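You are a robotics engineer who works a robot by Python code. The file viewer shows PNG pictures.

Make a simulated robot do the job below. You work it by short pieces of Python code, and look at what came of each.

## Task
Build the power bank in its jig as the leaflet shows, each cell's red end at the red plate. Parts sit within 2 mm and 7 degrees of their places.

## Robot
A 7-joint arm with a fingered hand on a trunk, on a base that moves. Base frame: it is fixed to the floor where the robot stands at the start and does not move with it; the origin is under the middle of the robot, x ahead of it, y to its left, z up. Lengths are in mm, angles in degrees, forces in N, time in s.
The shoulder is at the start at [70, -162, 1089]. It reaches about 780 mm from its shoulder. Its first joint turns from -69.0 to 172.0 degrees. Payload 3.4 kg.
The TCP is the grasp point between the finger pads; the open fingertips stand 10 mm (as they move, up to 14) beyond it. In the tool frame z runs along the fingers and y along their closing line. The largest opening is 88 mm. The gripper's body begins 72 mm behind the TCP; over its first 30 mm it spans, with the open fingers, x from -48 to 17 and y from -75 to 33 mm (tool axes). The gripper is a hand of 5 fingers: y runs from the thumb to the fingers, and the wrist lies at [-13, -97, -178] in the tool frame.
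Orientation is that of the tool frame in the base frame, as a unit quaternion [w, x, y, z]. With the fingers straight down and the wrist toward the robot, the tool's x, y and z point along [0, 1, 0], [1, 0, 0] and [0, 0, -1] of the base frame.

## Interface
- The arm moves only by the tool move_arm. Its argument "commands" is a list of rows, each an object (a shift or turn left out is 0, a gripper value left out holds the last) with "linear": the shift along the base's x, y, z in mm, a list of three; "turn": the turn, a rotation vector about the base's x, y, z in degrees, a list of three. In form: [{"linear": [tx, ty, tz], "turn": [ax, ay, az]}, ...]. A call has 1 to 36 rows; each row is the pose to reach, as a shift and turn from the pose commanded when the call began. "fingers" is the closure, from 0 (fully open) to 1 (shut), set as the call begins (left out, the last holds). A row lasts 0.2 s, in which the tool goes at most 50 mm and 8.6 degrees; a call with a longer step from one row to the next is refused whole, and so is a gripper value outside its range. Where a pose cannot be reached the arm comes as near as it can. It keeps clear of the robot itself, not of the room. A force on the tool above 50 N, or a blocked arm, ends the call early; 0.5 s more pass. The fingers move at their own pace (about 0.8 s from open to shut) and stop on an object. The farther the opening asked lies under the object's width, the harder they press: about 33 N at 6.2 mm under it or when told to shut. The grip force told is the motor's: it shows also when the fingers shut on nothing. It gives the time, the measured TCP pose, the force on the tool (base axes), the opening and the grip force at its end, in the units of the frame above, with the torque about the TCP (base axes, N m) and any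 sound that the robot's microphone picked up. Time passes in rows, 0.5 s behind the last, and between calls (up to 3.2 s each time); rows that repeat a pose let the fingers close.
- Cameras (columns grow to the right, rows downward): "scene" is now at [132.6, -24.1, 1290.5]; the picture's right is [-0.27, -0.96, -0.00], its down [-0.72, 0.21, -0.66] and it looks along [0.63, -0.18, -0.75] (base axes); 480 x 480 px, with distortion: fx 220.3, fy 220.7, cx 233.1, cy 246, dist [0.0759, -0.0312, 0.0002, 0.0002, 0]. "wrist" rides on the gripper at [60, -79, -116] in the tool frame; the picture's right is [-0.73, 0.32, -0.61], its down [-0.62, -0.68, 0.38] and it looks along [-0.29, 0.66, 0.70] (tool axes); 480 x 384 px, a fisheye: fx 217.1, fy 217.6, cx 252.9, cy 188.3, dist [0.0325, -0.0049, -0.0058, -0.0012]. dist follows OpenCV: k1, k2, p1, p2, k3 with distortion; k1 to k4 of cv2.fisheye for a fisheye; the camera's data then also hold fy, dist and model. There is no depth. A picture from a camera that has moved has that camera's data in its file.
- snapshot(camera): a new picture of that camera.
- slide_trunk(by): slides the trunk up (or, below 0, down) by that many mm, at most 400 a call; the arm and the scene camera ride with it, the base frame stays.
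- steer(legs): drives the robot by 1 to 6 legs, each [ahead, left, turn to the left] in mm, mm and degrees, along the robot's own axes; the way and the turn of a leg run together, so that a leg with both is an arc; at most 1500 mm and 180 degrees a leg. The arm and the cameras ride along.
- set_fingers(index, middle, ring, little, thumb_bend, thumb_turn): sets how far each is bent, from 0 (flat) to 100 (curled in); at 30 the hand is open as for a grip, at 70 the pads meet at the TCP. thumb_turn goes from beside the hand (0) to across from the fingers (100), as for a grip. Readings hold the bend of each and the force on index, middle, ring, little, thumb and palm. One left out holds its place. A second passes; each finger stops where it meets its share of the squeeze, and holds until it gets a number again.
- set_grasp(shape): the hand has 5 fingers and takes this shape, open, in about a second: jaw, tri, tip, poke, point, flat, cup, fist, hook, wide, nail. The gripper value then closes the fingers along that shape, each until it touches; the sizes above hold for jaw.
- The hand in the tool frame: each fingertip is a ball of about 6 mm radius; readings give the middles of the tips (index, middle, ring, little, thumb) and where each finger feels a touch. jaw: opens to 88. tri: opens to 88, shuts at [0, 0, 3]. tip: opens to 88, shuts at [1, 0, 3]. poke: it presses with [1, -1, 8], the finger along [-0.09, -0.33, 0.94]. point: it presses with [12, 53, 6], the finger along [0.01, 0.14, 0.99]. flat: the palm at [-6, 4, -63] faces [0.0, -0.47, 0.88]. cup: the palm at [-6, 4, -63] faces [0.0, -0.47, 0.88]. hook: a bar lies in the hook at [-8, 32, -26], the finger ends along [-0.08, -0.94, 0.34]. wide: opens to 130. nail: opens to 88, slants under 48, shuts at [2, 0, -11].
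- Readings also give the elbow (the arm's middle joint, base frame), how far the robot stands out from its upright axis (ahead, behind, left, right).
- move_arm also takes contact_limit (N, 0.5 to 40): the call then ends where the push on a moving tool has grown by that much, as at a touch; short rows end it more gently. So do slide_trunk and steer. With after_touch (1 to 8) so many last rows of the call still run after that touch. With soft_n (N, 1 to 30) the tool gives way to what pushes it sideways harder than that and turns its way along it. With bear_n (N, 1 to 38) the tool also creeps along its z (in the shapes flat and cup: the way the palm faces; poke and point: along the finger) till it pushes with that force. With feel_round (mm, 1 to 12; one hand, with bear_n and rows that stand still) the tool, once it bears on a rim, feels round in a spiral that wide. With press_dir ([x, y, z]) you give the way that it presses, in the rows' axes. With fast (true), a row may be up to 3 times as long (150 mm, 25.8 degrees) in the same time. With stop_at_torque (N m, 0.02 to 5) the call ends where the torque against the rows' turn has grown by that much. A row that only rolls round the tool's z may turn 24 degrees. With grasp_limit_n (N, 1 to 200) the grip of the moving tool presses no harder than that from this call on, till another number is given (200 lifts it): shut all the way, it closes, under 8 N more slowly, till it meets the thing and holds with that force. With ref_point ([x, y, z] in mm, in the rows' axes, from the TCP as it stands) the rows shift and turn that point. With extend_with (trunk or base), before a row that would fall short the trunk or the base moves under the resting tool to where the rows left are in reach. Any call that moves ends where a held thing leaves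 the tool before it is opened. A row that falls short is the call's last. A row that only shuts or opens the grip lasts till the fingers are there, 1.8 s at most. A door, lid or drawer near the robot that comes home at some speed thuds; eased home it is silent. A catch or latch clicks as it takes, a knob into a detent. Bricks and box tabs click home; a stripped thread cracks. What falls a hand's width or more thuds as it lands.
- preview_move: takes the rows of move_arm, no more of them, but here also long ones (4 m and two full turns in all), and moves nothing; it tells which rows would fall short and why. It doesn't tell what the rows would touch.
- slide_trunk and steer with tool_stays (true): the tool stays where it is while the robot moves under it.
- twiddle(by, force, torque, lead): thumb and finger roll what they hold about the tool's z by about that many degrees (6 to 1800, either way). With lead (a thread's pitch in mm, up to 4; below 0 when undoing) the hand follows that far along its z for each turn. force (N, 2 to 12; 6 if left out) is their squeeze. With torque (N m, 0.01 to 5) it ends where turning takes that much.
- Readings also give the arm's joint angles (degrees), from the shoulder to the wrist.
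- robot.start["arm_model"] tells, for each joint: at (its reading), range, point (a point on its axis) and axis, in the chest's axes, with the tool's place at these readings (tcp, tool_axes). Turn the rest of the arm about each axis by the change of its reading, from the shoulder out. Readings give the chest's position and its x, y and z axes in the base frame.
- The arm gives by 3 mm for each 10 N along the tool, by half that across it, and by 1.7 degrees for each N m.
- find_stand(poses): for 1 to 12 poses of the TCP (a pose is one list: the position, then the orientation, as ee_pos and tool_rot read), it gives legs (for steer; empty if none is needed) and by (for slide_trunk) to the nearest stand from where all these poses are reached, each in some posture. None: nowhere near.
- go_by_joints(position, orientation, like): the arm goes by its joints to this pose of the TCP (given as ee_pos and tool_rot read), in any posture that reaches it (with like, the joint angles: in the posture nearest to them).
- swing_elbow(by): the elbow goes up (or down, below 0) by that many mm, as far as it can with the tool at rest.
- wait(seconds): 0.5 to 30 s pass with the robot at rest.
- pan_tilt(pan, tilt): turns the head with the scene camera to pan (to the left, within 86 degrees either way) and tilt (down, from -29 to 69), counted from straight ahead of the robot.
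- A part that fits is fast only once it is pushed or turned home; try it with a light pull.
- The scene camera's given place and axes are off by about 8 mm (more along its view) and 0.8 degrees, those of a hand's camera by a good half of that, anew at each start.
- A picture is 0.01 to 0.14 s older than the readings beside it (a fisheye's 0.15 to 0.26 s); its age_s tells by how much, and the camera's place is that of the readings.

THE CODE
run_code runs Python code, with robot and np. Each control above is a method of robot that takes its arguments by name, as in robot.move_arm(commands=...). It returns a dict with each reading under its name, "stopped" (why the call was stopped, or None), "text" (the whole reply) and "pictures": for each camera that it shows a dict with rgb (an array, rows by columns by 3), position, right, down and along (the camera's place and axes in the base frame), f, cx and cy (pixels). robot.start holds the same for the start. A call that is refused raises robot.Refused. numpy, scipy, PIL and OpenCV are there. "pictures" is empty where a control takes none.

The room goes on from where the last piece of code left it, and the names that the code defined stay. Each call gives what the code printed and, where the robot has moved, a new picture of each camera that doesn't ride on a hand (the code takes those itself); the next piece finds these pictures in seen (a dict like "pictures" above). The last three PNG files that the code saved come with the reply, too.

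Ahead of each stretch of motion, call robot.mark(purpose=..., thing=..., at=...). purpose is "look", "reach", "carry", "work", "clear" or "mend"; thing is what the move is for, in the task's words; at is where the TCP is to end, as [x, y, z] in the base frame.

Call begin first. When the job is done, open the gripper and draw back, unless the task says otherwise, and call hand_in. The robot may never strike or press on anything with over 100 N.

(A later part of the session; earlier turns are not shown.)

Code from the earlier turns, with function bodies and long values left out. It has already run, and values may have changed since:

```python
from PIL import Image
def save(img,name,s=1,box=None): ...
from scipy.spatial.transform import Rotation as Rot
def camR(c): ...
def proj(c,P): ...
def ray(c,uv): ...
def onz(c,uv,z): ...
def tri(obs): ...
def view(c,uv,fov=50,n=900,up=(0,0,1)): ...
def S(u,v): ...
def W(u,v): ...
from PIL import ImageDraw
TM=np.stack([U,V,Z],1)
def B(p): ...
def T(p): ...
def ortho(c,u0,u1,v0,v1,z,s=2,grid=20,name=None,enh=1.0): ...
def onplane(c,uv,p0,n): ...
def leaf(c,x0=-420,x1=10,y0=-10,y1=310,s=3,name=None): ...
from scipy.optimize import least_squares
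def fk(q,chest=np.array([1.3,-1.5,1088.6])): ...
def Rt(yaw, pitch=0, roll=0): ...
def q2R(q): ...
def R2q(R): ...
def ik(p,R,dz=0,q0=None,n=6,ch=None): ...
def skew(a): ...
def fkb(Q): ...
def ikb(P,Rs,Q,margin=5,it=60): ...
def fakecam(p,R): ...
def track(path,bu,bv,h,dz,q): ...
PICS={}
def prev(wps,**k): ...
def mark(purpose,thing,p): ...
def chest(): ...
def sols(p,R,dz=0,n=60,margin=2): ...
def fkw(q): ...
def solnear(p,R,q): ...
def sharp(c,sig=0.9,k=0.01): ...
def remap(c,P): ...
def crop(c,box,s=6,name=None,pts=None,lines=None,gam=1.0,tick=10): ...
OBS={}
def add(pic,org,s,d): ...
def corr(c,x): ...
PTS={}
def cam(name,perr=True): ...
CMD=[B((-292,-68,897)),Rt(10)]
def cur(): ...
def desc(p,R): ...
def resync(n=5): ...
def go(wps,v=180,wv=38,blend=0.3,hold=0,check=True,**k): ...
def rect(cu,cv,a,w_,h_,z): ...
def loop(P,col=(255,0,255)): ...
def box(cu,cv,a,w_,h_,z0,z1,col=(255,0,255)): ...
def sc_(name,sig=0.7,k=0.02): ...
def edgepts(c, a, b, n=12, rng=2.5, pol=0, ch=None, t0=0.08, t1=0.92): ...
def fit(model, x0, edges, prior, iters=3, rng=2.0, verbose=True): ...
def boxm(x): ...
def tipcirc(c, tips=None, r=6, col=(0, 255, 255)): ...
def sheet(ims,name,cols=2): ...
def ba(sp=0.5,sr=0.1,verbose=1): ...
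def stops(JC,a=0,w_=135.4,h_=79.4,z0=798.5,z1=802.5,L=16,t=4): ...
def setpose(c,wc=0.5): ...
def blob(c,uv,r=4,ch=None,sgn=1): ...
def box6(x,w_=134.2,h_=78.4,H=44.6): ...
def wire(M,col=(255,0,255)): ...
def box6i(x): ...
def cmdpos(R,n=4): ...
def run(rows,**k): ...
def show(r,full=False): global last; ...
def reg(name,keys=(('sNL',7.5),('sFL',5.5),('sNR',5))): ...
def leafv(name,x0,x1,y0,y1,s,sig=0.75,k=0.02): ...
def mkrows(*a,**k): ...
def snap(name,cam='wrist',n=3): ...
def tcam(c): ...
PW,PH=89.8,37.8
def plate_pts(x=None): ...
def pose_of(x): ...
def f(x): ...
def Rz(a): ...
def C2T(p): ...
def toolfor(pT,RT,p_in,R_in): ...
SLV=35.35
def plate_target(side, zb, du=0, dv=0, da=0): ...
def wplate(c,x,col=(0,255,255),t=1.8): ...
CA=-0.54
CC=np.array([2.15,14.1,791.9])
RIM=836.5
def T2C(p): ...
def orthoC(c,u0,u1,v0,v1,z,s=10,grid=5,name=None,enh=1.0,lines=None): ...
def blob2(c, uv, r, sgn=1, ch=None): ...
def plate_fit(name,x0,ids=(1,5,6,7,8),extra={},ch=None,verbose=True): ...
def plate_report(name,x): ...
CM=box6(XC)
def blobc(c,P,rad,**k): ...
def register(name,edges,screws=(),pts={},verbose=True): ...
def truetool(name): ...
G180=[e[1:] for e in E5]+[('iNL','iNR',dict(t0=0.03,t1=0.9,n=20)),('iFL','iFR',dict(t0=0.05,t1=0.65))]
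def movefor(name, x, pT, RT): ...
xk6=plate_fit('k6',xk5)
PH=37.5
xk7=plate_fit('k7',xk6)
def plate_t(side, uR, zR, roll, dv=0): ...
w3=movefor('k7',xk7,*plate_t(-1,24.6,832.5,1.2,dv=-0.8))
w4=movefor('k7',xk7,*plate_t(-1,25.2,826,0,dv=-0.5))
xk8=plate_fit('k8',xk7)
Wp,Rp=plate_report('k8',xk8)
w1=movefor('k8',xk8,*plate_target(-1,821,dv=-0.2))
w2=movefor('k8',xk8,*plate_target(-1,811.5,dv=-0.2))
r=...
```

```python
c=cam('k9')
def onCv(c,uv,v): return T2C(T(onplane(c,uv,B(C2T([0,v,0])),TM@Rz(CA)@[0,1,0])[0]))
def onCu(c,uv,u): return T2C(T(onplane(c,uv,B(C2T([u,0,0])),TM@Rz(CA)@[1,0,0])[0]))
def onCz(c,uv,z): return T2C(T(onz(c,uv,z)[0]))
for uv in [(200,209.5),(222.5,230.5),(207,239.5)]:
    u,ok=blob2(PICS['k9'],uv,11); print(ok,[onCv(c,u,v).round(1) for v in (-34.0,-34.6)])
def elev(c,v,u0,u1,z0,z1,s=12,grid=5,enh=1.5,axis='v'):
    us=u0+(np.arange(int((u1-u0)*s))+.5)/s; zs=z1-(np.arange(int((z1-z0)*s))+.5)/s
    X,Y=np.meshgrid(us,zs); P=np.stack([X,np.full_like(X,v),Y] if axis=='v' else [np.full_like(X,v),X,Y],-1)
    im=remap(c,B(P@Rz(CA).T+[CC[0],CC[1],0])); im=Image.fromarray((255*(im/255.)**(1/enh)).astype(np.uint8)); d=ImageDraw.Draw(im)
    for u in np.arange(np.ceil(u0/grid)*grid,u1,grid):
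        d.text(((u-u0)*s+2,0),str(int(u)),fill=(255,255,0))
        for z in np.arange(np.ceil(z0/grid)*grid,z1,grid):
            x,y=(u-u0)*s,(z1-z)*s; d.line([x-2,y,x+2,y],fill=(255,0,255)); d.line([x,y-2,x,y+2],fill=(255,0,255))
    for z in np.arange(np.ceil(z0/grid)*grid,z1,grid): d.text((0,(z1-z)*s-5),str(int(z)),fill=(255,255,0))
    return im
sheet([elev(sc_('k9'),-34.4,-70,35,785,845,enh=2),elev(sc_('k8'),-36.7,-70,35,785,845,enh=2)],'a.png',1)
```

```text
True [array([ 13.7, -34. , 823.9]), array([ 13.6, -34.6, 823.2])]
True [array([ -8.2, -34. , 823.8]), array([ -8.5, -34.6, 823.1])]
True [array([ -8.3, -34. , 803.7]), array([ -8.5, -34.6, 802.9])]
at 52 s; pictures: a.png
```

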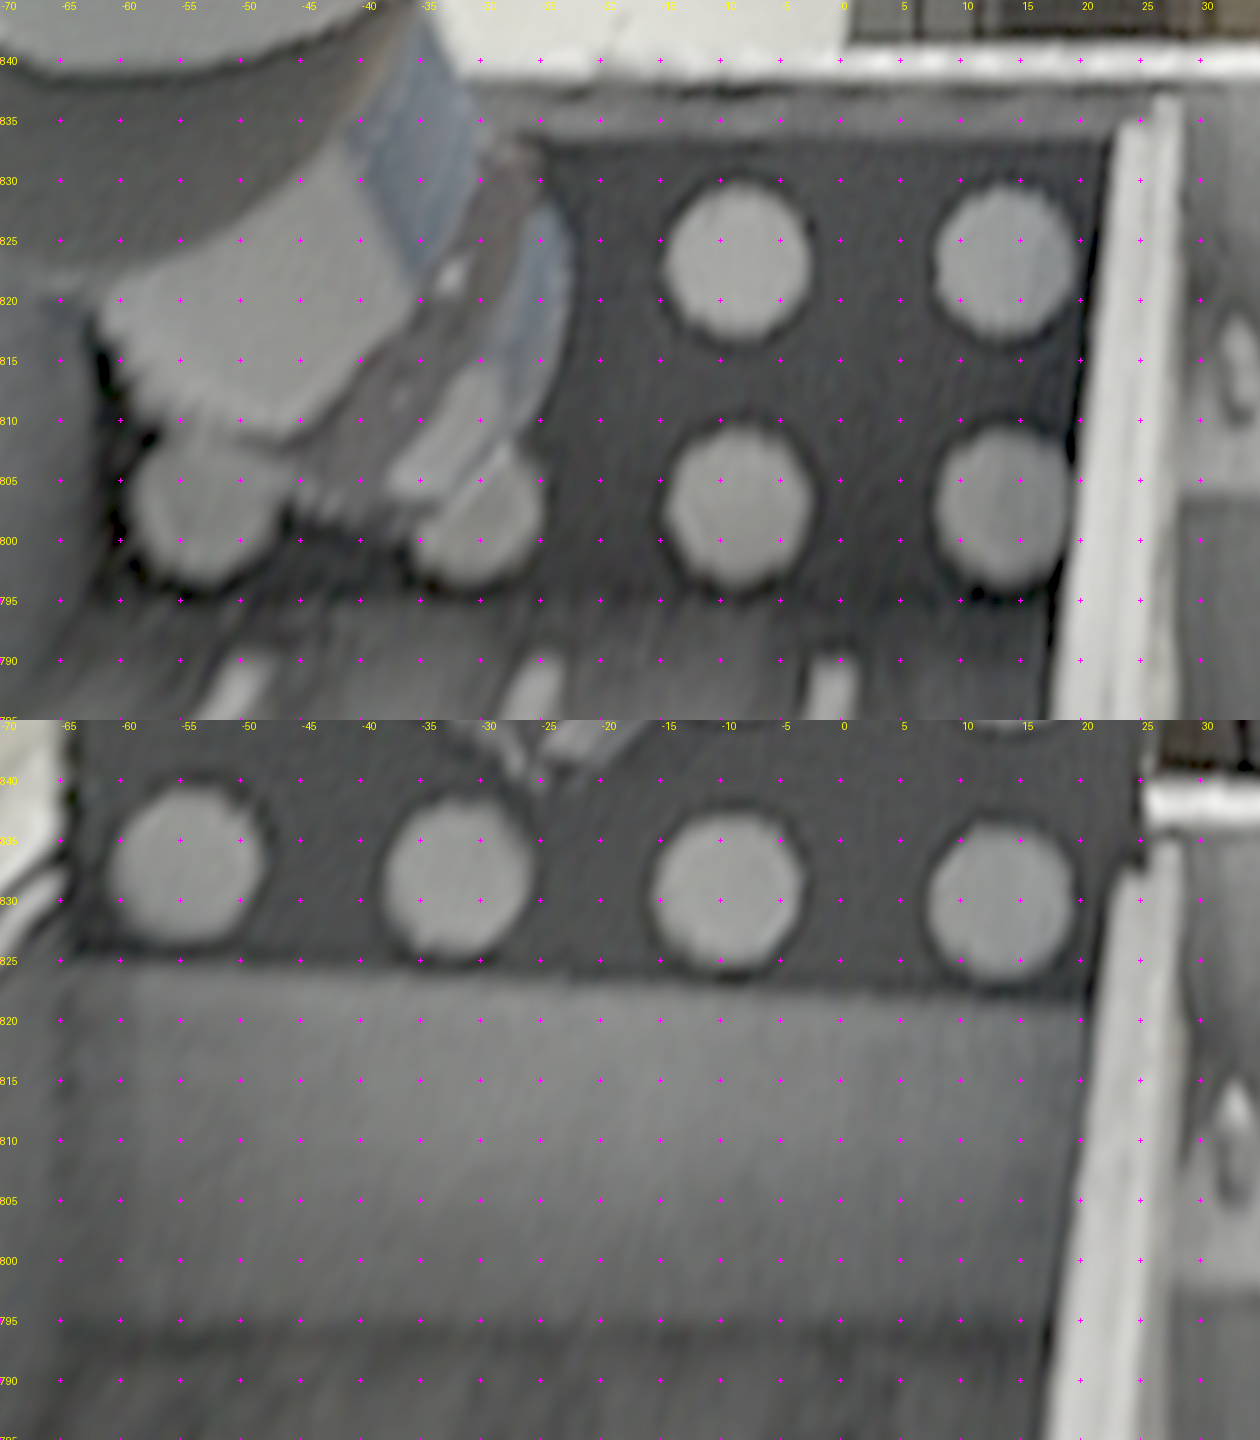

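```python
def tipmove(name,tip,target,R=None):
    # command that brings a fingertip (tool coordinates) to a point of the case frame
    pw,Rw=truetool(name); off=CMD[0]-pw if R is None else CMD[0]-pw
    Rn=Rw if R is None else R
    return T(B(C2T(target))-Rn@np.array(tip)+off)
th=np.array([0.3,-18.5,2.3]); pw,Rw=truetool('k9'); print(T2C(T(pw+Rw@th)))
a=tipmove('k9',th,[-19.5,-31.2,841.5]); b=tipmove('k9',th,[-19.5,-31.2,832])
mark('work','black plate',b)
go([(a,None)],v=40,blend=0)
r=go([(b,None)],v=10,blend=0,contact_limit=9); print(r['fingertips'])
c=snap('k10'); register('k10',G180,('sNR','sFR')); pw,Rw=truetool('k10'); print(T2C(T(pw+Rw@np.array(r['fingertips'][4]))))
sheet([elev(sc_('k10'),-34.4,-70,35,785,845,enh=2)],'a.png',1)
```

```text
[-19.35655458 -16.7901863  838.94644943]
t 52.8 [-15.7 -33.9 847.5] yaw -174.8 p -11.1 r -2.7 F [ 0.2 -0.4  0.4] gap 24.1 gf 0.0 ff [0.0, 0.0, 0.1, 0.1, 0.0, 0.0] q [29, 56, -86, 84, -74, 66, 44]
t 54.3 [-17.  -34.3 837.6] yaw -174.7 p -10.9 r -2.3 F [-0.8  1.1 -0.3] gap 26.8 gf 0.0 ff [0.0, 0.0, 0.0, 0.0, 1.1, 0.1] q [29, 54, -86, 81, -74, 65, 43]
    touch: [-, -, -, -, [-1.1, -14.9, 3.3]]
[[7.2, 18.0, 3.0], [-6.7, 19.2, 2.4], [-20.8, -6.2, -47.2], [-29.8, -7.0, -51.7], [-0.2, -19.4, 1.7]]
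k10 cam-implied tool [-15.7 -35.6 838.7] yaw -174.9 p -10.9 r -2.2 | cmd [-15.8 -33.8 838.1] yaw -174.8 p -11.0 r -2.4
k10 reg [-0.6  -0.04 -0.66  0.09  0.05  0.03] ['sNR', 'sFR'] n 81 rms 0.39 tool [-15.9 -33.9 837.9] yaw -174.8 p -10.8 r -2.3
[-19.8266477  -29.58253002 832.63039396]
at 54 s; pictures: scene, a.png
```

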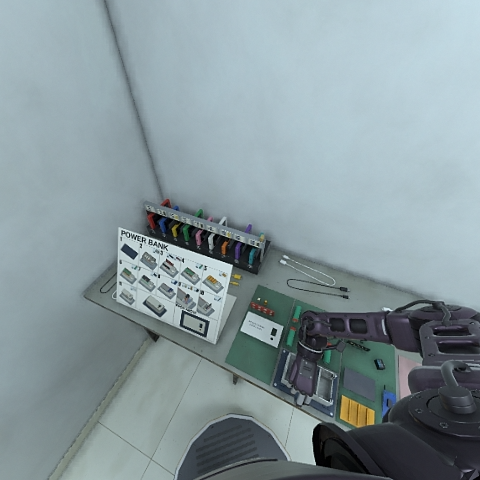

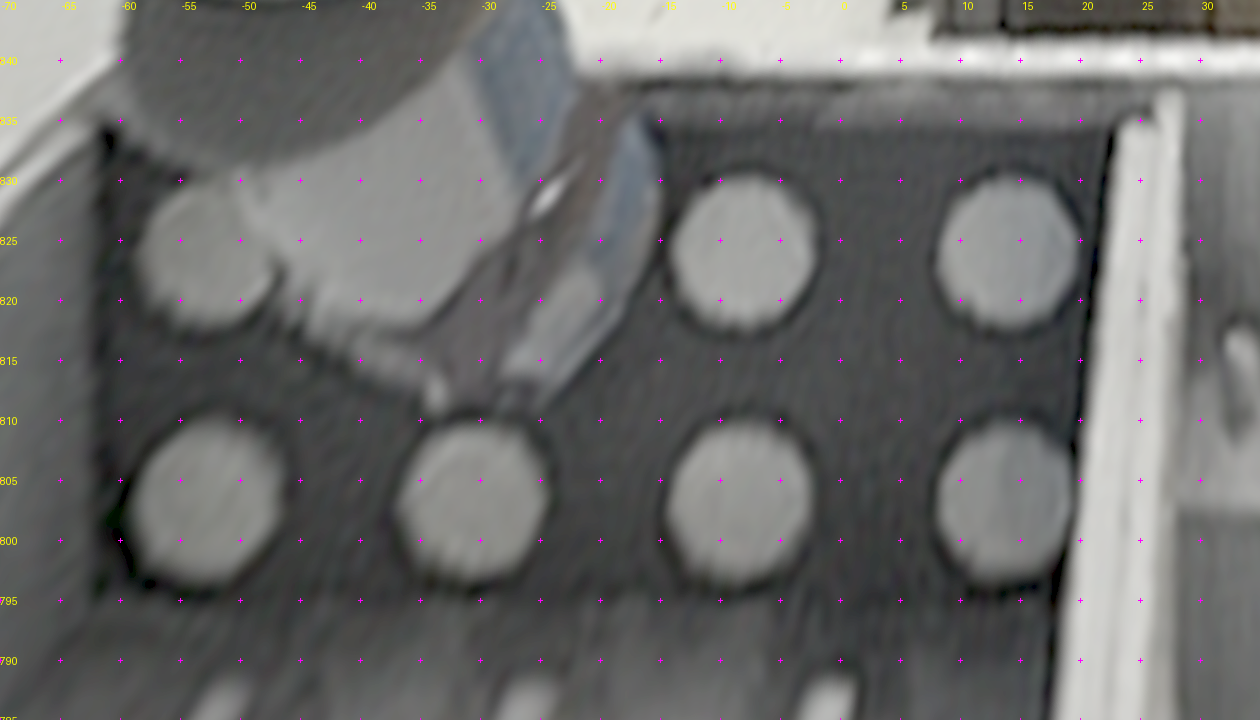

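```python
print([PTS['r%d'%i].round(1).tolist() for i in range(1,9)])
rc=np.mean([PTS['r%d'%i] for i in range(1,9)],0); print(rc)
mark('clear','black plate',T(CMD[0])+[0,0,35])
p0=T(CMD[0])
P=(rc[0],rc[1]+1,846)
mark('reach','red plate',(rc[0],rc[1]+1,819))
r=go([(p0+[0,2,32],None,80),((-70,60,885),Rt(100)),((rc[0]+10,rc[1]-10,870),Rt(10)),(P,Rt(-0.8),80)],v=200,wv=42,blend=0.3)
c=snap('r1')
crop(sc_('r1'),(120,130,330,340),5.5,'a.png',gam=1.2,pts=list(PTS.values()))
save(sc_('r1')['rgb'],'b.png',2)
```

```text
[[-223.3, 167.3, 812.0], [-201.0, 167.1, 812.0], [-178.7, 166.9, 811.9], [-156.4, 166.3, 812.3], [-223.3, 167.5, 792.4], [-201.1, 166.9, 792.7], [-178.9, 166.7, 792.8], [-156.9, 166.1, 793.2]]
[-189.93585877  166.83604916  802.40307346]
t 60.4 [-189.5  168.1  845.5] yaw -1.0 p 0.0 r 0.2 F [-0.2  0.5  0.7] gap 25.7 gf 0.0 ff [0.1, 0.0, 0.1, 0.1, 0.1, 0.0] q [53, 38, -110, 82, 18, -64, 128]
r1 cam-implied tool [-189.7  168.5  846. ] yaw -1.1 p -0.0 r 0.2 | cmd [-189.9  167.8  846. ] yaw -0.8 p -0.0 r 0.0
at 60 s; pictures: scene, a.png, b.png
```

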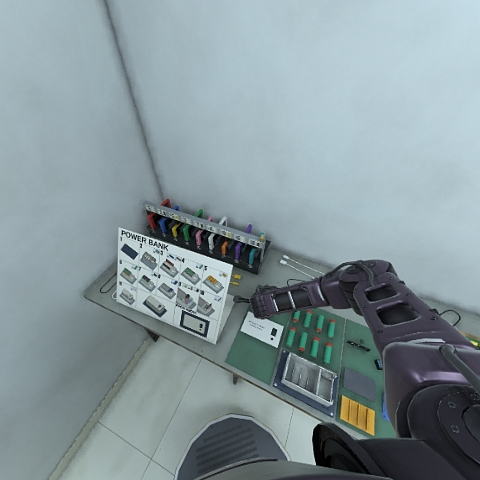

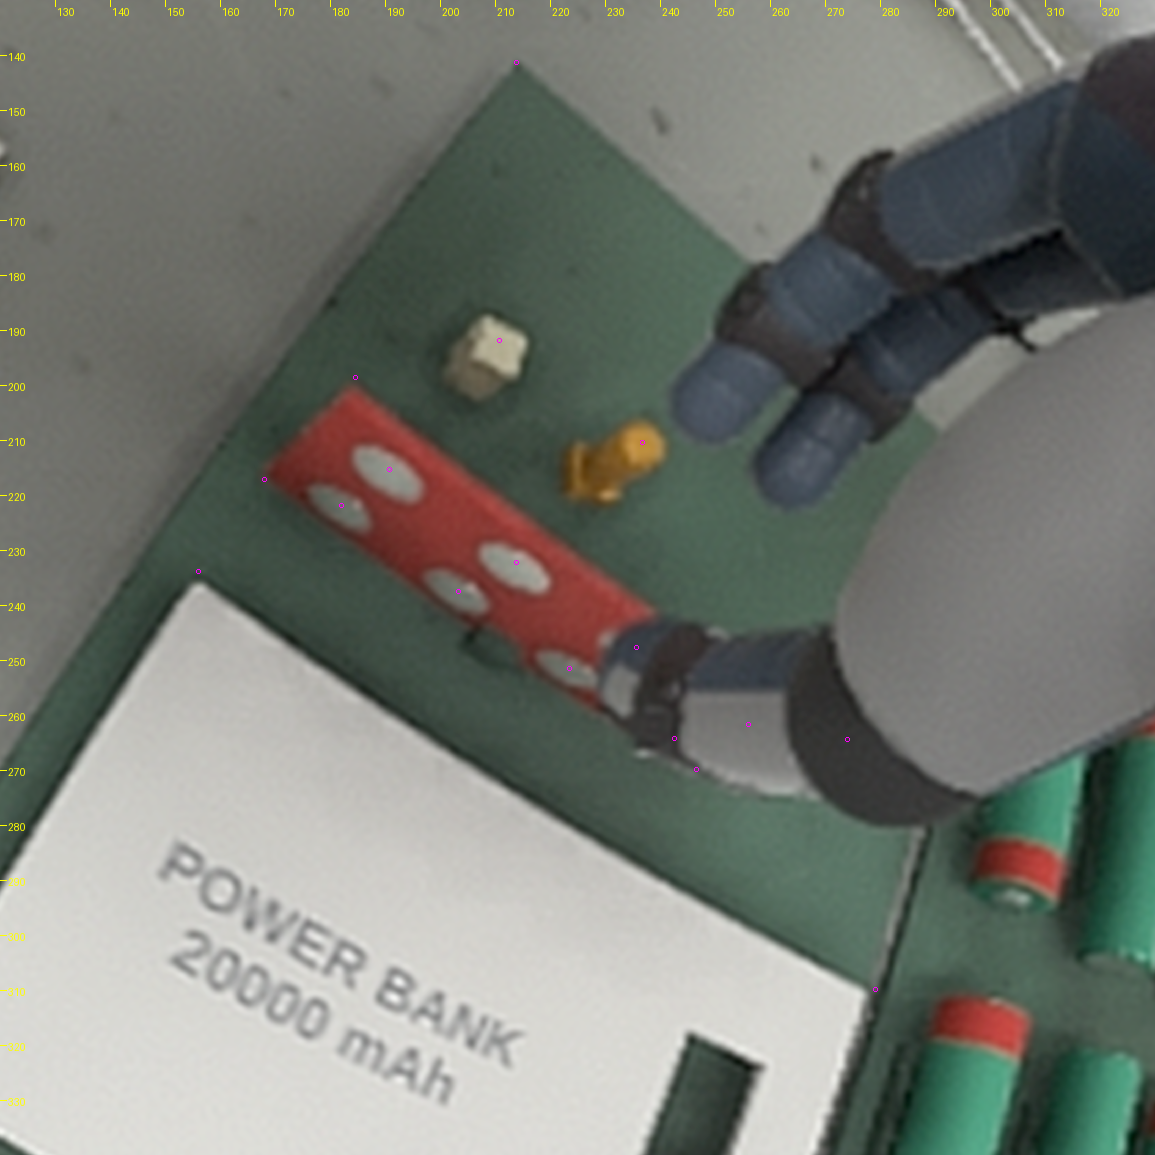

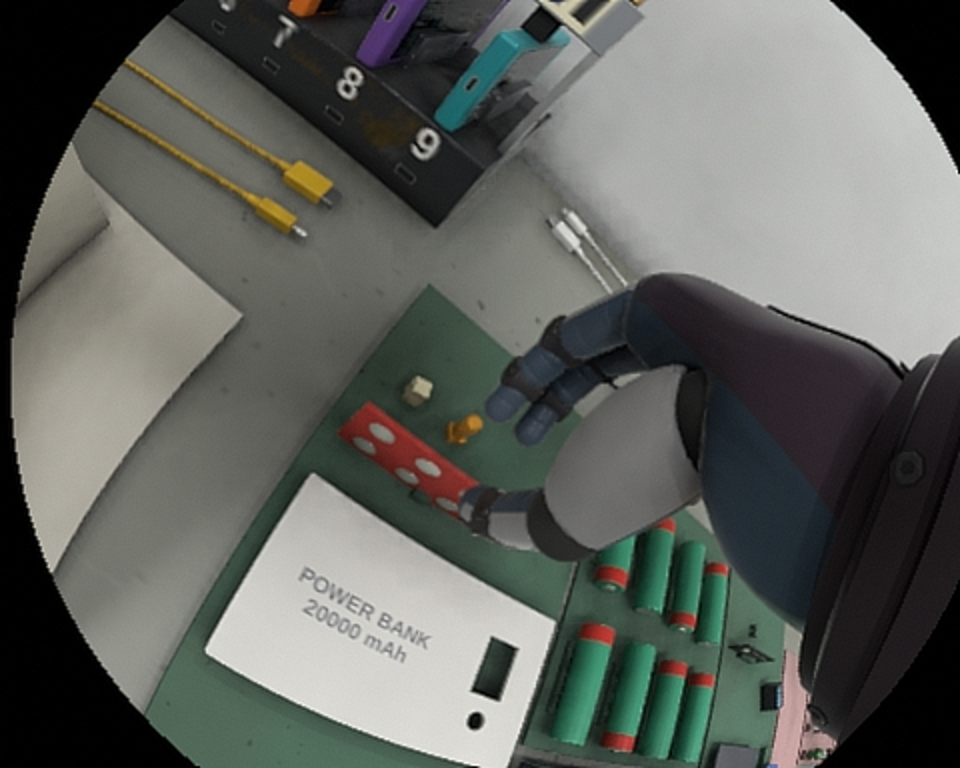

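```python
add('r1',(120,130),5.5,dict(r1=(387,474),r2=(514,568),r5=(340,507),r6=(456,591),m1FL=(517,61),but=(642,443),led=(501,346),lFL=(199,580),lFR=(870,990)))
OBS[('r1','lH')]=blob(PICS['r1'],(237.5,360.5),6,sgn=-1); OBS[('r1','lNL')]=np.array([102,325.5])
r=go([((-189.9,167.6,818.8),Rt(-0.7))],v=60,blend=0.2,fingers=0.82)
c=snap('r2')
r=run([{}],fingers=1,grasp_limit_n=20); print(r['fingertips'],r['ft_torque'])
mark('carry','red plate',C2T([-19.5,35,845]))
r=go([((-189.9,167.6,830),None,30),((-189.9,167.6,880),None,100),(C2T([-19.5,40,888]),Rt(0))],v=180,blend=0.3)
print(r['fingertips'],r['ft_torque'])
c=snap('r3')
crop(sc_('r3'),(90,130,330,384),5,'a.png',gam=1.2,lines=wire(CM))
```

```text
t 62.4 [-189.9  167.2  818.3] yaw -0.7 p 0.0 r 0.2 F [ 0.8 -0.2  0.8] gap 15.6 gf 0.1 ff [0.1, 0.0, 0.0, 0.1, 0.0, 0.0] q [50, 34, -111, 74, 17, -60, 129]
r2 cam-implied tool [-188.9  166.8  819.8] yaw -0.9 p 0.0 r 0.1 | cmd [-189.9  167.6  818.8] yaw -0.7 p -0.0 r -0.0
t 63.9 [-190.6  167.4  818.1] yaw -0.7 p 0.0 r 0.2 F [-1.   1.8 -0.3] gap 1.1 gf 19.8 ff [8.9, 9.2, 0.1, 0.1, 17.1, 0.1] q [50, 34, -111, 74, 17, -60, 129]
    mean force: [0.26, 0.04, -0.01]
    touch: [[2.5, 0.9, 3.1], [-9.2, -0.1, 2.3], -, -, [-1.4, -0.2, 1.4]]
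[[1.8, 4.9, 2.9], [-8.6, 4.1, 3.1], [-20.8, -6.6, -49.9], [-30.3, -7.1, -55.0], [-1.3, -5.3, 0.9]] [0.03, -0.03, 0.03]
t 66.9 [-14.6  55.5 886.7] yaw -0.2 p -0.0 r 0.3 F [ 0.  -0.1 -0.1] gap 0.3 gf 20.2 ff [9.3, 8.2, 0.1, 0.0, 17.4, 0.1] q [41, 63, -117, 119, -8, -79, 142]
    touch: [[2.6, 0.7, 2.9], [-9.6, -0.1, 2.0], -, -, [-1.4, -0.7, 1.9]]
[[3.4, 5.2, 2.8], [-9.3, 2.5, 2.6], [-22.0, -4.3, -55.1], [-31.0, -5.6, -58.8], [-1.2, -4.0, 1.9]] [0.0, 0.03, -0.03]
r3 cam-implied tool [-16.9  54.1 886.5] yaw -0.2 p -0.0 r 0.2 | cmd [-17.   54.3 888. ] yaw -0.0 p -0.0 r -0.0
at 67 s; pictures: scene, a.png
```

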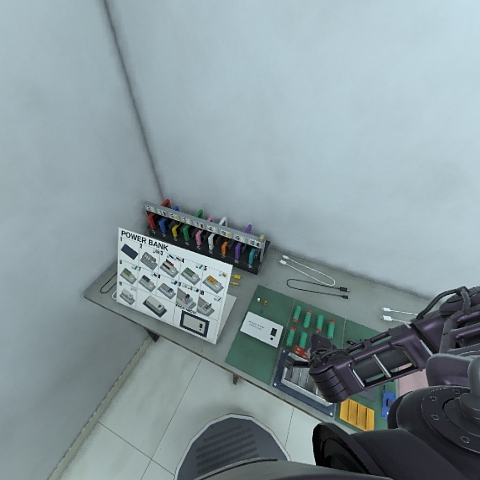

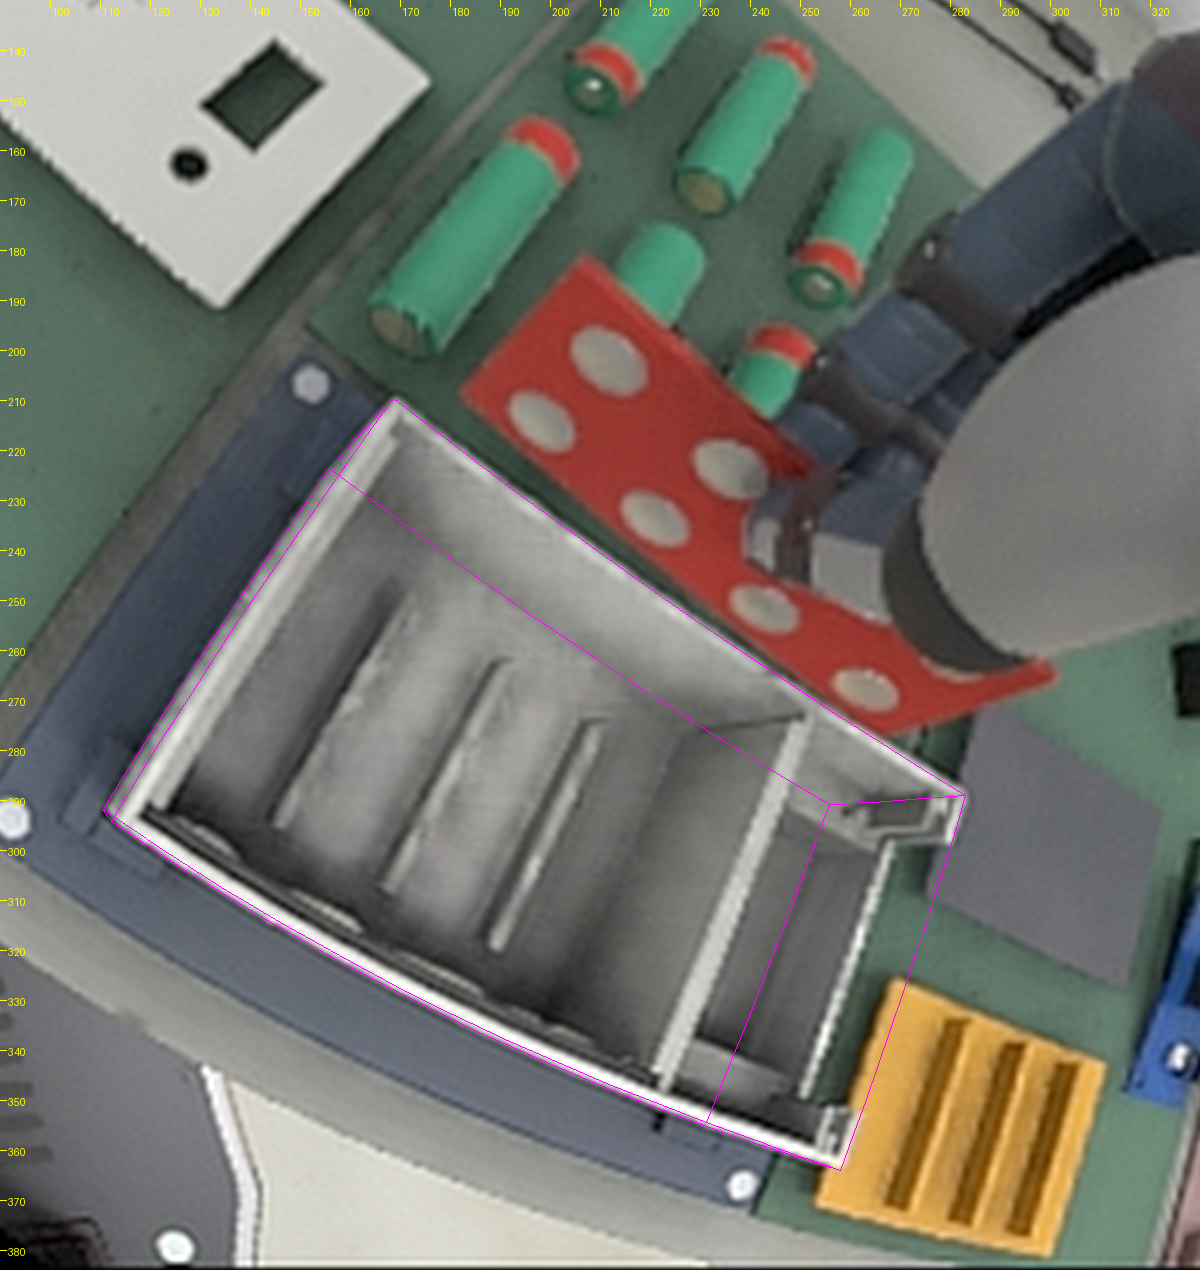

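```python
G0=[('tNL','tFL'),('tFL','tFR',dict(n=16)),('tNL','tNR',dict(n=16)),('tFR','tNR',dict(t0=0.02,t1=0.1,n=3)),('iFL','iFR')]
register('r3',G0,('sNL','sFL','sNR'))
RCH=(0,.5,.5)
xr=plate_fit('r3',[-2.3,0.2,-3,-6,-1,-10],ch=RCH); plate_report('r3',xr)
w1=movefor('r3',xr,*plate_target(1,RIM+1.2,du=0.5,dv=-2.2)); print(desc(B(w1[0]),w1[1]))
r=go([(w1[0]+[0,0,5],w1[1]),(w1[0],None,20)],v=40,wv=15,blend=0.2)
c=snap('r4'); 
G0b=[('tNL','tFL'),('tFL','tFR',dict(t0=0.75,n=4)),('tNL','tNR',dict(n=16)),('tFR','tNR',dict(t0=0.02,t1=0.1,n=3)),('iNL','iNR')]
register('r4',G0b,('sNL','sFL','sNR'))
xr4=plate_fit('r4',xr,ch=RCH); Wp,Rp=plate_report('r4',xr4)
crop(sc_('r4'),(120,160,320,320),6.5,'a.png',gam=1.2,lines=wire(CM)+loop([Wp[k] for k in ('TL','TR','BR','BL')],(0,255,255)),pts=[Wp[i] for i in range(1,9)])
```

```text
r3 reg [-0.32 -0.02 -0.09  0.03  0.04 -0.03] ['sNL', 'sFL', 'sNR'] n 40 rms 0.29 tool [-16.1  54.6 886.5] yaw -0.2 p 0.0 r 0.3
r3 plate [-2.08  0.46 -4.05 -5.29 -2.02 -8.47] [1, 5, 6, 7, 8] res [-0.   0.  -0.1 -0.   0.2 -0.  -0.   0.1 -0.  -0. ] grip [-2.3  0.3 -6.5]
{'BL': [-60.6, 39.1, 852.1], 'BR': [28.8, 31.3, 854.8], 'TL': [-61.2, 44.7, 889.2], 'TR': [28.2, 36.9, 891.9]}
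[-19.6  46.2 872.7] yaw 5.2 p -8.6 r 0.9
t 69.5 [-19.3  45.9 872.9] yaw 4.9 p -8.5 r 1.0 F [ 0.  -0.8 -0.3] gap 0.0 gf 20.1 ff [9.7, 8.8, 0.1, 0.1, 18.4, 0.0] q [9, 61, -85, 115, -26, -80, 131]
    touch: [[6.8, 1.7, 3.0], [-7.2, 0.5, 1.9], -, -, [0.3, -2.1, 2.3]]
r4 cam-implied tool [-19.7  46.4 873. ] yaw 4.9 p -8.4 r 1.0 | cmd [-19.6  46.2 872.7] yaw 5.2 p -8.6 r 0.9
Traceback (most recent call last):
  File "code54", line 10, in <module>
    register('r4',G0b,('sNL','sFL','sNR'))
    ~~~~~~~~^^^^^^^^^^^^^^^^^^^^^^^^^^^^^^
  File "code46", line 9, in register
    uv,r_=blobc(cam(name,False),PTS[k],3.6); u2,ok=blob2(c,blob(c,uv,r_+3),int(r_+4))
                                                           ~~~~^^^^^^^^^^^
  File "code27", line 6, in blob
    Y,X=np.mgrid[int(uv[1]-r-1):int(uv[1]+r+3),int(uv[0]-r-1):int(uv[0]+r+3)]; v=g[Y,X]; m=np.clip(r+.5-np.hypot(X-uv[0],Y-uv[1]),0,1)
                                                                                 ~^^^^^
IndexError: index 384 is out of bounds for axis 0 with size 384
at 69 s; pictures: scene
```

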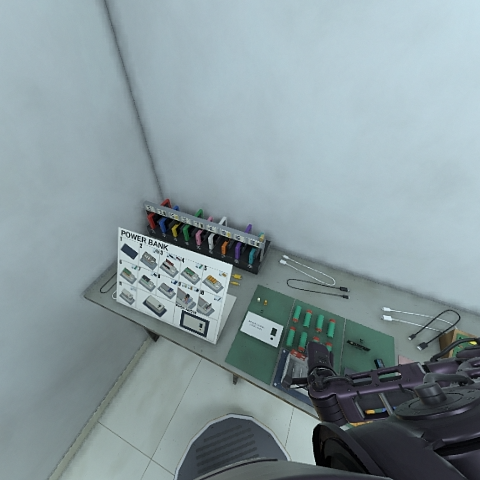

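```python
_blob=blob
def blob(c,uv,r=4,ch=None,sgn=1):
    try: return _blob(c,uv,r,ch,sgn)
    except Exception: return np.array([-50.,-50.])
register('r4',G0b,('sNL','sFL'))
xr4=plate_fit('r4',xr,ch=RCH); Wp,Rp=plate_report('r4',xr4)
crop(sc_('r4'),(120,160,320,320),6.5,'a.png',gam=1.2,lines=wire(CM)+loop([Wp[k] for k in ('TL','TR','BR','BL')],(0,255,255)),pts=[Wp[i] for i in range(1,9)])
```

```text
r4 reg [ 0.49  0.27  0.6  -0.02  0.08 -0.06] ['sNL', 'sFL'] n 43 rms 0.46 tool [-19.   46.6 872.6] yaw 4.9 p -8.4 r 1.1
r4 plate [-1.73  0.9  -3.51 -9.67 -2.51 -9.1 ] [1, 5, 6, 7, 8] res [-0.  -0.  -0.1 -0.   0.1  0.   0.1 -0.  -0.1  0. ] grip [-1.8 -0.2 -6. ]
{'BL': [-64.5, 35.7, 838.7], 'BR': [25.0, 28.7, 838.7], 'TL': [-64.5, 36.3, 876.2], 'TR': [25.1, 29.3, 876.2]}
at 69 s; pictures: a.png
```

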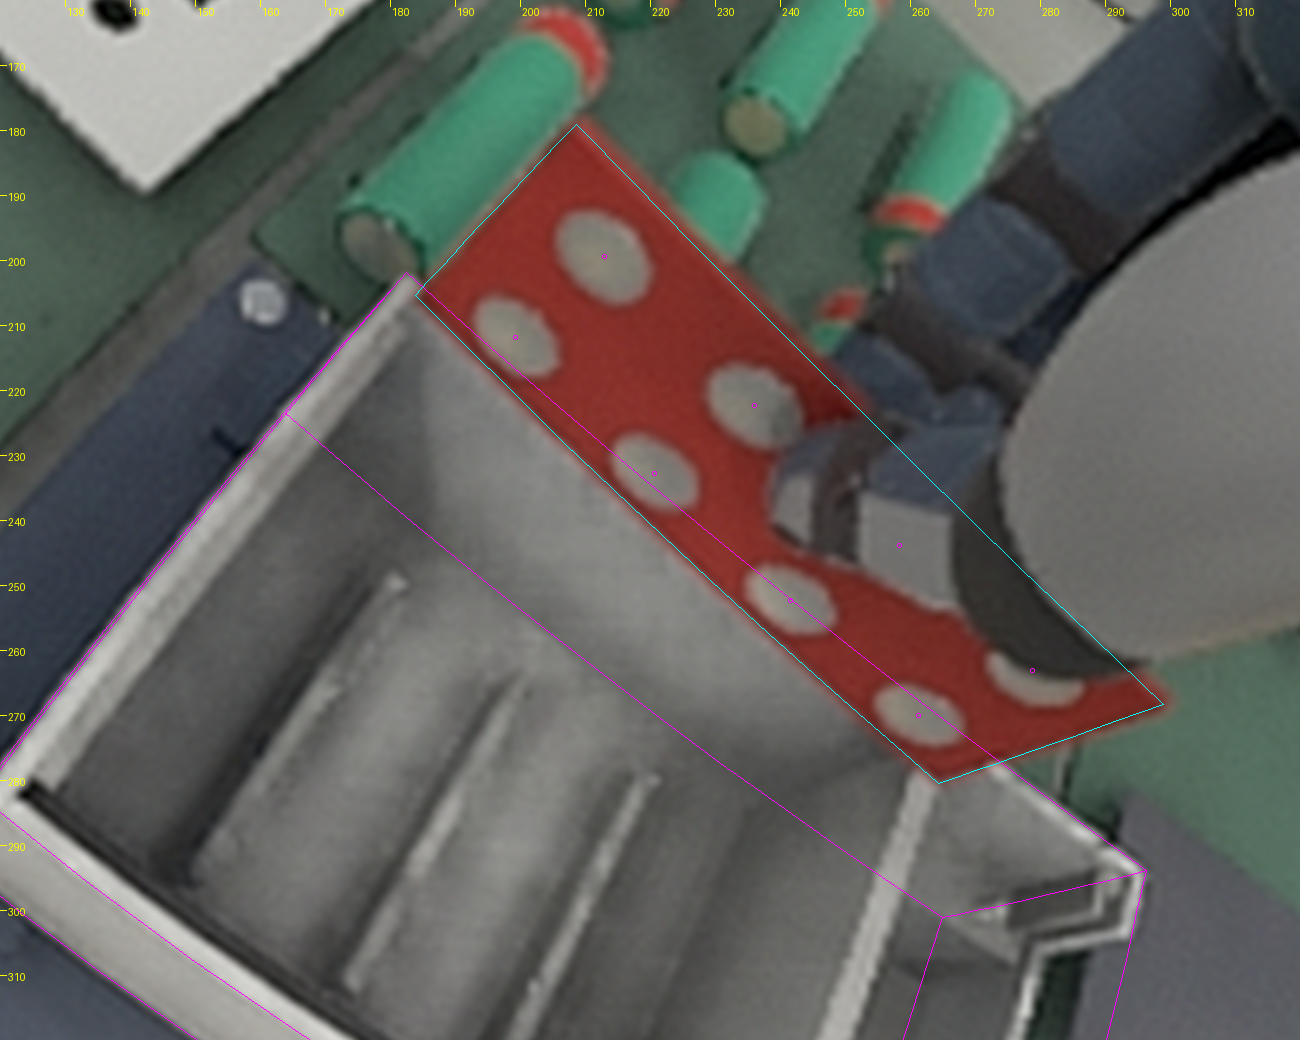

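```python
w1=movefor('r4',xr4,*plate_target(1,RIM+1.5,du=0.7,dv=-2.6)); w2=movefor('r4',xr4,*plate_target(1,RIM-0.9,du=0.7,dv=-2.6))
r=go([w1,w2],v=7,wv=8,blend=0,contact_limit=3)
c=snap('r5'); 
G0b=[('bNL','bFL',dict(t0=0.25,t1=0.75)),('tFL','tFR',dict(t0=0.8,n=4)),('tNL','tNR',dict(n=12,t1=0.6)),('tFR','tNR',dict(t0=0.02,t1=0.1,n=3)),('iNL','iNR',dict(t1=0.6))]
register('r5',G0b,('sNL','sFL'))
xr5=plate_fit('r5',xr4,ch=RCH); Wp,Rp=plate_report('r5',xr5)
crop(sc_('r5'),(120,160,320,320),6.5,'a.png',gam=1.2,lines=wire(CM)+loop([Wp[k] for k in ('TL','TR','BR','BL')],(0,255,255)),pts=[Wp[i] for i in range(1,9)])
```

```text
t 71.2 [-19.   44.4 871.7] yaw 9.6 p -9.5 r 0.8 F [-0.1 -0.3  1.8] gap 0.0 gf 20.2 ff [8.6, 10.2, 0.0, 0.1, 17.7, 0.0] q [6, 62, -84, 114, -30, -77, 129]
    touch: [[3.6, -0.5, 1.3], [-5.9, 1.5, 4.0], -, -, [-0.2, -2.0, 1.6]]
    stopped in row 5: the force on the tool changed by as much as was asked; the commanded pose now lies on the row's line, as far along as the tool got
    cmd [-18.7  45.1 871.5] yaw 9.6 p -9.6 r 0.7
r5 cam-implied tool [-17.9  44.9 872.6] yaw 9.5 p -9.5 r 0.8 | cmd [-18.7  45.1 871.5] yaw 9.6 p -9.6 r 0.7
r5 reg [-0.6  -0.35  1.21  0.04  0.09 -0.05] ['sNL', 'sFL'] n 31 rms 0.3 tool [-19.1  45.4 870.9] yaw 9.5 p -9.4 r 0.8
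r5 plate [ 1.05  0.42 -6.56 -8.77 -1.63 -7.3 ] [7] res [ 0. -0.] grip [ 0.8  0.9 -9. ]
{'BL': [-67.7, 30.6, 840.5], 'BR': [22.1, 32.5, 839.5], 'TL': [-67.3, 29.4, 878.0], 'TR': [22.5, 31.2, 877.0]}
at 71 s; pictures: scene, a.png
```

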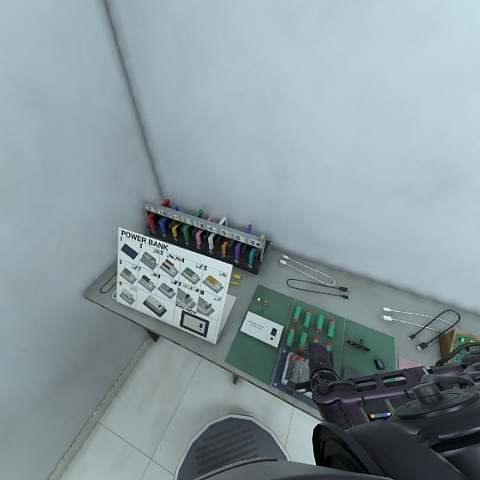

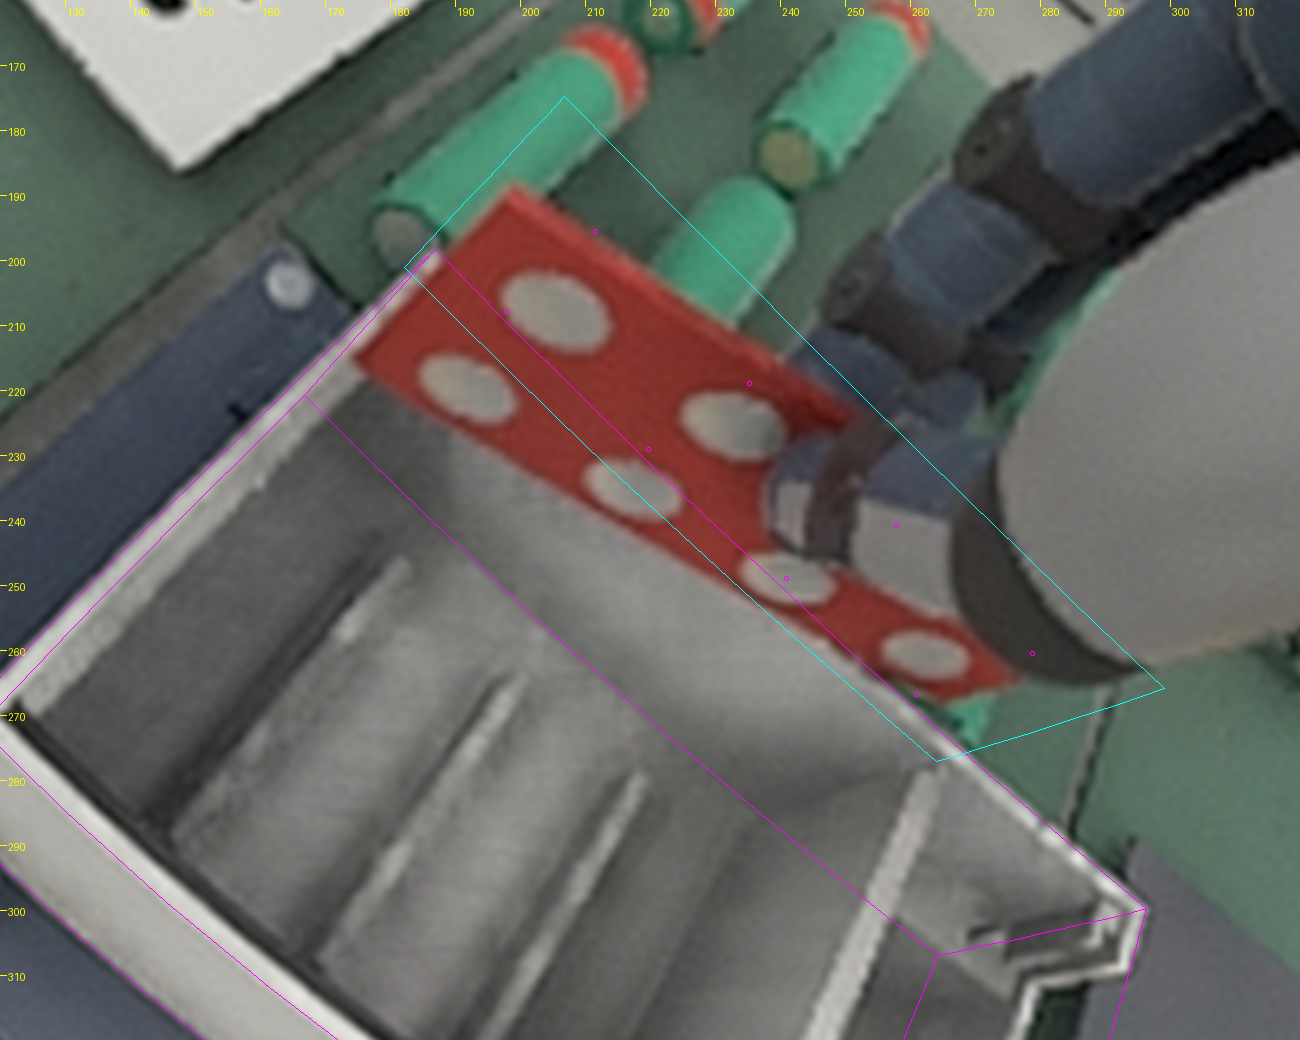

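```python
def plate_click(name,org,s,ob,x0):
    tc=tcam(PICS[name]); M=plate_pts()
    def f(x):
        p,R=pose_of(x); return np.concatenate([proj(tc,p+R@M[k])[0]-(np.array(org)+np.array(v)/s) for k,v in ob.items()])
    return least_squares(f,x0).x
x0=plate_click('r5',(120,160),6.5,{1:(556,312),2:(733,426),5:(468,389),6:(633,489),7:(788,578),8:(926,654)},xr4)
xr5=plate_fit('r5',x0,ch=RCH,ids=(1,5,6,8),extra={'BL':np.array([120+349/6.5,160+361/6.5]),2:np.array([120+733/6.5,160+426/6.5])}); Wp,Rp=plate_report('r5',xr5)
```

```text
r5 plate [-0.33 -0.23 -4.    5.92  0.33 -8.71] [1, 5, 6, 8] res [-0.1 -0.  -0.1  0.   0.1  0.  -0.1  0.   0.1 -0.   0.1 -0.1] grip [-0.3  1.2 -6.4]
{'BL': [-64.5, 18.4, 837.5], 'BR': [21.9, 43.1, 837.2], 'TL': [-64.2, 18.0, 875.0], 'TR': [22.1, 42.7, 874.7]}
at 71 s; pictures: none, as the robot has not moved
```

```python
xm=xr5.copy(); xm[3]=1.0
p0=T(CMD[0])
w1=movefor('r5',xm,*plate_target(1,RIM+3.5,du=0.6,dv=-10)); w2=movefor('r5',xm,*plate_target(1,RIM-0.8,du=0.6,dv=-10))
mark('mend','red plate',w2[0])
go([(p0+[0,0,3],None),w1],v=20,wv=12,blend=0.2)
c=snap('r6'); register('r6',G0b,('sNL','sFL'))
def plate_auto(name,x0,ch=None):
    best=None
    for a in (0,-6,6,-12,12):
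        x=np.array(x0); x[3]+=a
        try:
            c=PICS[name]; tc=tcam(c); M=plate_pts(); x=plate_fit(name,x,ch=ch,verbose=False); p,R=pose_of(x); n=0
            for i in (1,5,6,7,8):
                u0=proj(tc,p+R@M[i])[0]; uv,ok=blob2(c,u0,11,ch=ch); n+=ok and np.linalg.norm(uv-u0)<0.5
            if best is None or n>best[0]: best=(n,x)
            if n==5: break
        except Exception: pass
    return plate_fit(name,best[1],ch=ch)
xr6=plate_auto('r6',xr5,RCH); Wp,Rp=plate_report('r6',xr6)
crop(sc_('r6'),(120,160,320,320),6.5,'a.png',gam=1.2,lines=wire(CM)+loop([Wp[k] for k in ('TL','TR','BR','BL')],(0,255,255)),pts=[Wp[i] for i in range(1,9)])
```

```text
t 73.1 [-16.3  37.7 873.7] yaw -1.3 p -8.7 r 0.0 F [-1.3 -0.8 -0.2] gap 0.0 gf 19.3 ff [9.1, 8.5, 0.0, 0.1, 17.5, 0.0] q [-12, 55, -57, 115, -28, -81, 120]
    touch: [[4.3, 0.9, 2.1], [-8.1, -0.9, 2.0], -, -, [-1.0, -2.7, 1.9]]
r6 cam-implied tool [-17.5  38.4 874.4] yaw -1.4 p -8.9 r 0.1 | cmd [-16.4  39.2 874.1] yaw -1.5 p -8.9 r -0.3
r6 reg [ 0.64 -0.08  1.59  0.02  0.02  0.04] ['sNL', 'sFL'] n 38 rms 0.37 tool [-15.9  39.4 873.5] yaw -1.3 p -8.8 r 0.0
r6 plate [-0.78  0.36 -2.93 -5.37 -1.99 -8.9 ] [1, 5, 6, 7, 8] res [-0.  -0.  -0.  -0.   0.   0.   0.2 -0.  -0.1  0. ] grip [-0.9  0.4 -5.4]
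{'BL': [-61.4, 29.9, 838.1], 'BR': [27.8, 19.9, 839.8], 'TL': [-62.1, 30.1, 875.6], 'TR': [27.1, 20.0, 877.3]}
at 73 s; pictures: scene, a.png
```

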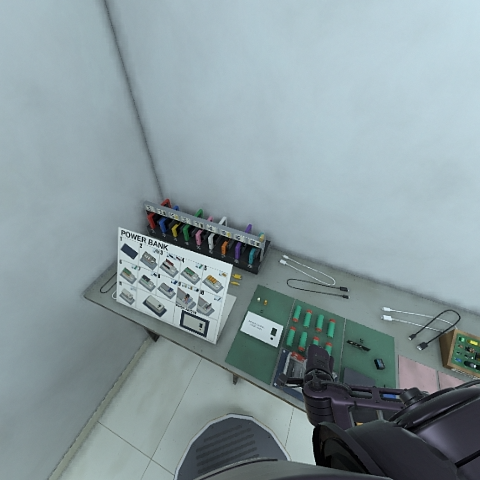

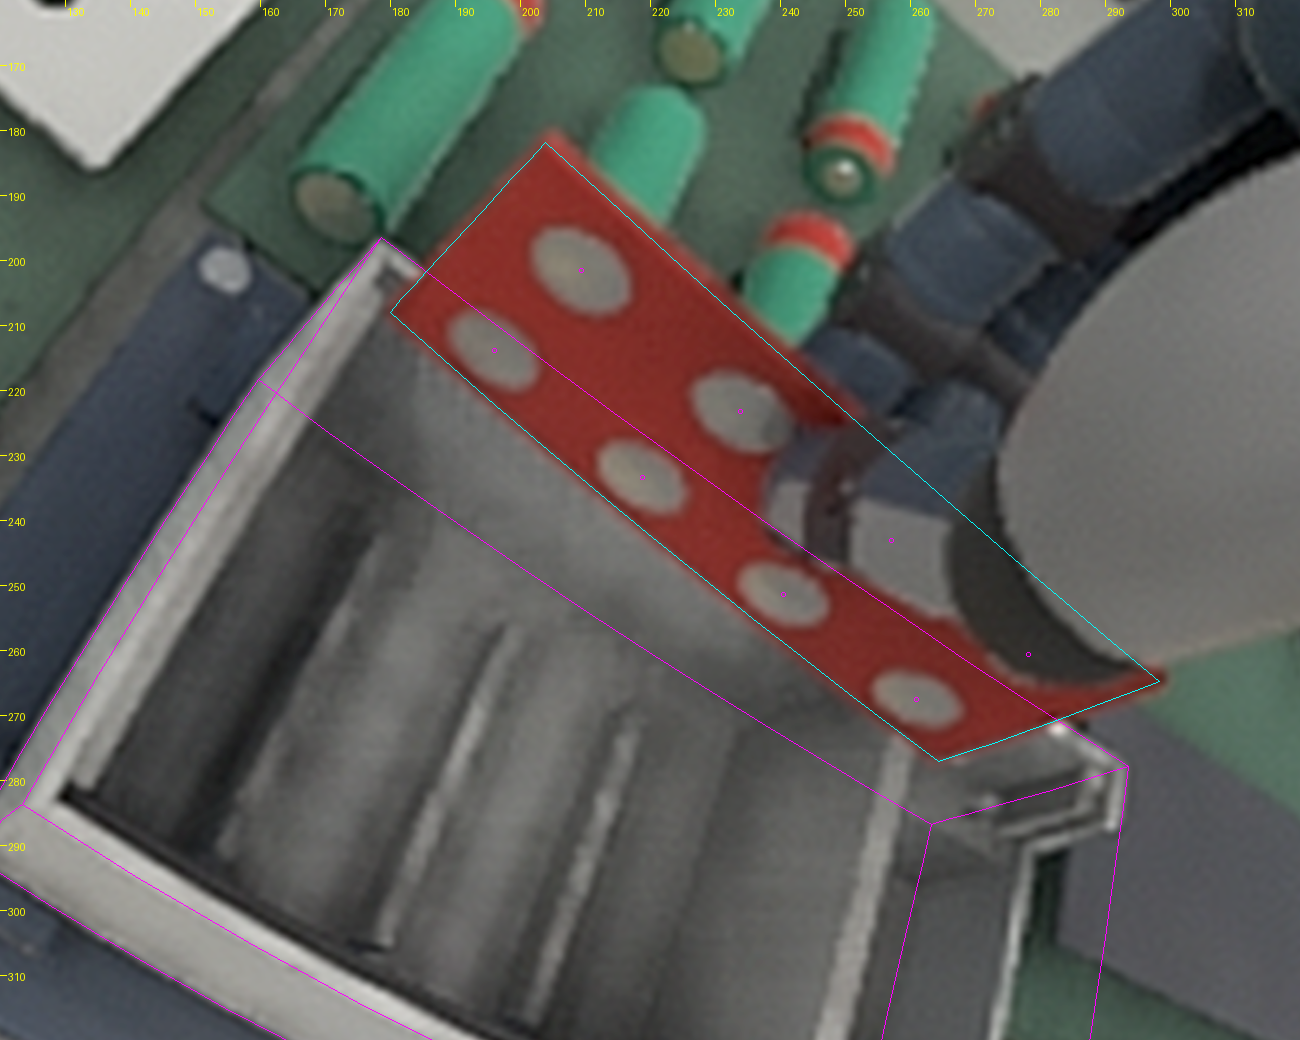

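```python
xm=xr6.copy(); xm[3]=-4.0
w1=movefor('r6',xm,*plate_target(1,RIM+1.5,du=0.9,dv=-7)); w2=movefor('r6',xm,*plate_target(1,RIM-1.3,du=0.9,dv=-7))
r=go([w1,w2],v=7,wv=8,blend=0,contact_limit=3)
c=snap('r7'); register('r7',G0b,('sNL','sFL'))
xr7=plate_auto('r7',xr6,RCH); Wp,Rp=plate_report('r7',xr7)
crop(sc_('r7'),(120,160,320,320),6.5,'a.png',gam=1.2,lines=wire(CM)+loop([Wp[k] for k in ('TL','TR','BR','BL')],(0,255,255)),pts=[Wp[i] for i in range(1,9)])
```

```text
t 74.9 [-15.3  41.  870. ] yaw 3.8 p -9.2 r 0.9 F [-0.7 -0.7 -0.3] gap 0.0 gf 20.0 ff [6.9, 9.3, 0.0, 0.0, 16.4, 0.0] q [-18, 54, -50, 114, -32, -73, 116]
    touch: [[4.7, 0.9, 2.3], [-6.7, 0.8, 2.5], -, -, [-1.2, -2.6, 1.9]]
r7 cam-implied tool [-18.3  41.3 870.3] yaw 3.6 p -9.2 r 0.9 | cmd [-17.5  41.6 870.4] yaw 3.5 p -9.1 r 1.0
r7 reg [ 0.28 -0.98  0.46  0.01  0.04  0.  ] ['sNL', 'sFL'] n 39 rms 0.35 tool [-17.1  42.1 870.5] yaw 3.7 p -9.1 r 0.9
r7 plate [-0.94  0.31 -3.49  2.6   0.52 -8.72] [1, 5, 6, 7, 8] res [-0.  -0.  -0.1  0.   0.1 -0.   0.2  0.  -0.2  0. ] grip [-0.9  0.6 -6. ]
{'BL': [-63.8, 22.4, 837.3], 'BR': [25.3, 33.2, 835.7], 'TL': [-63.1, 22.2, 874.8], 'TR': [26.0, 33.0, 873.2]}
at 75 s; pictures: scene, a.png
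```

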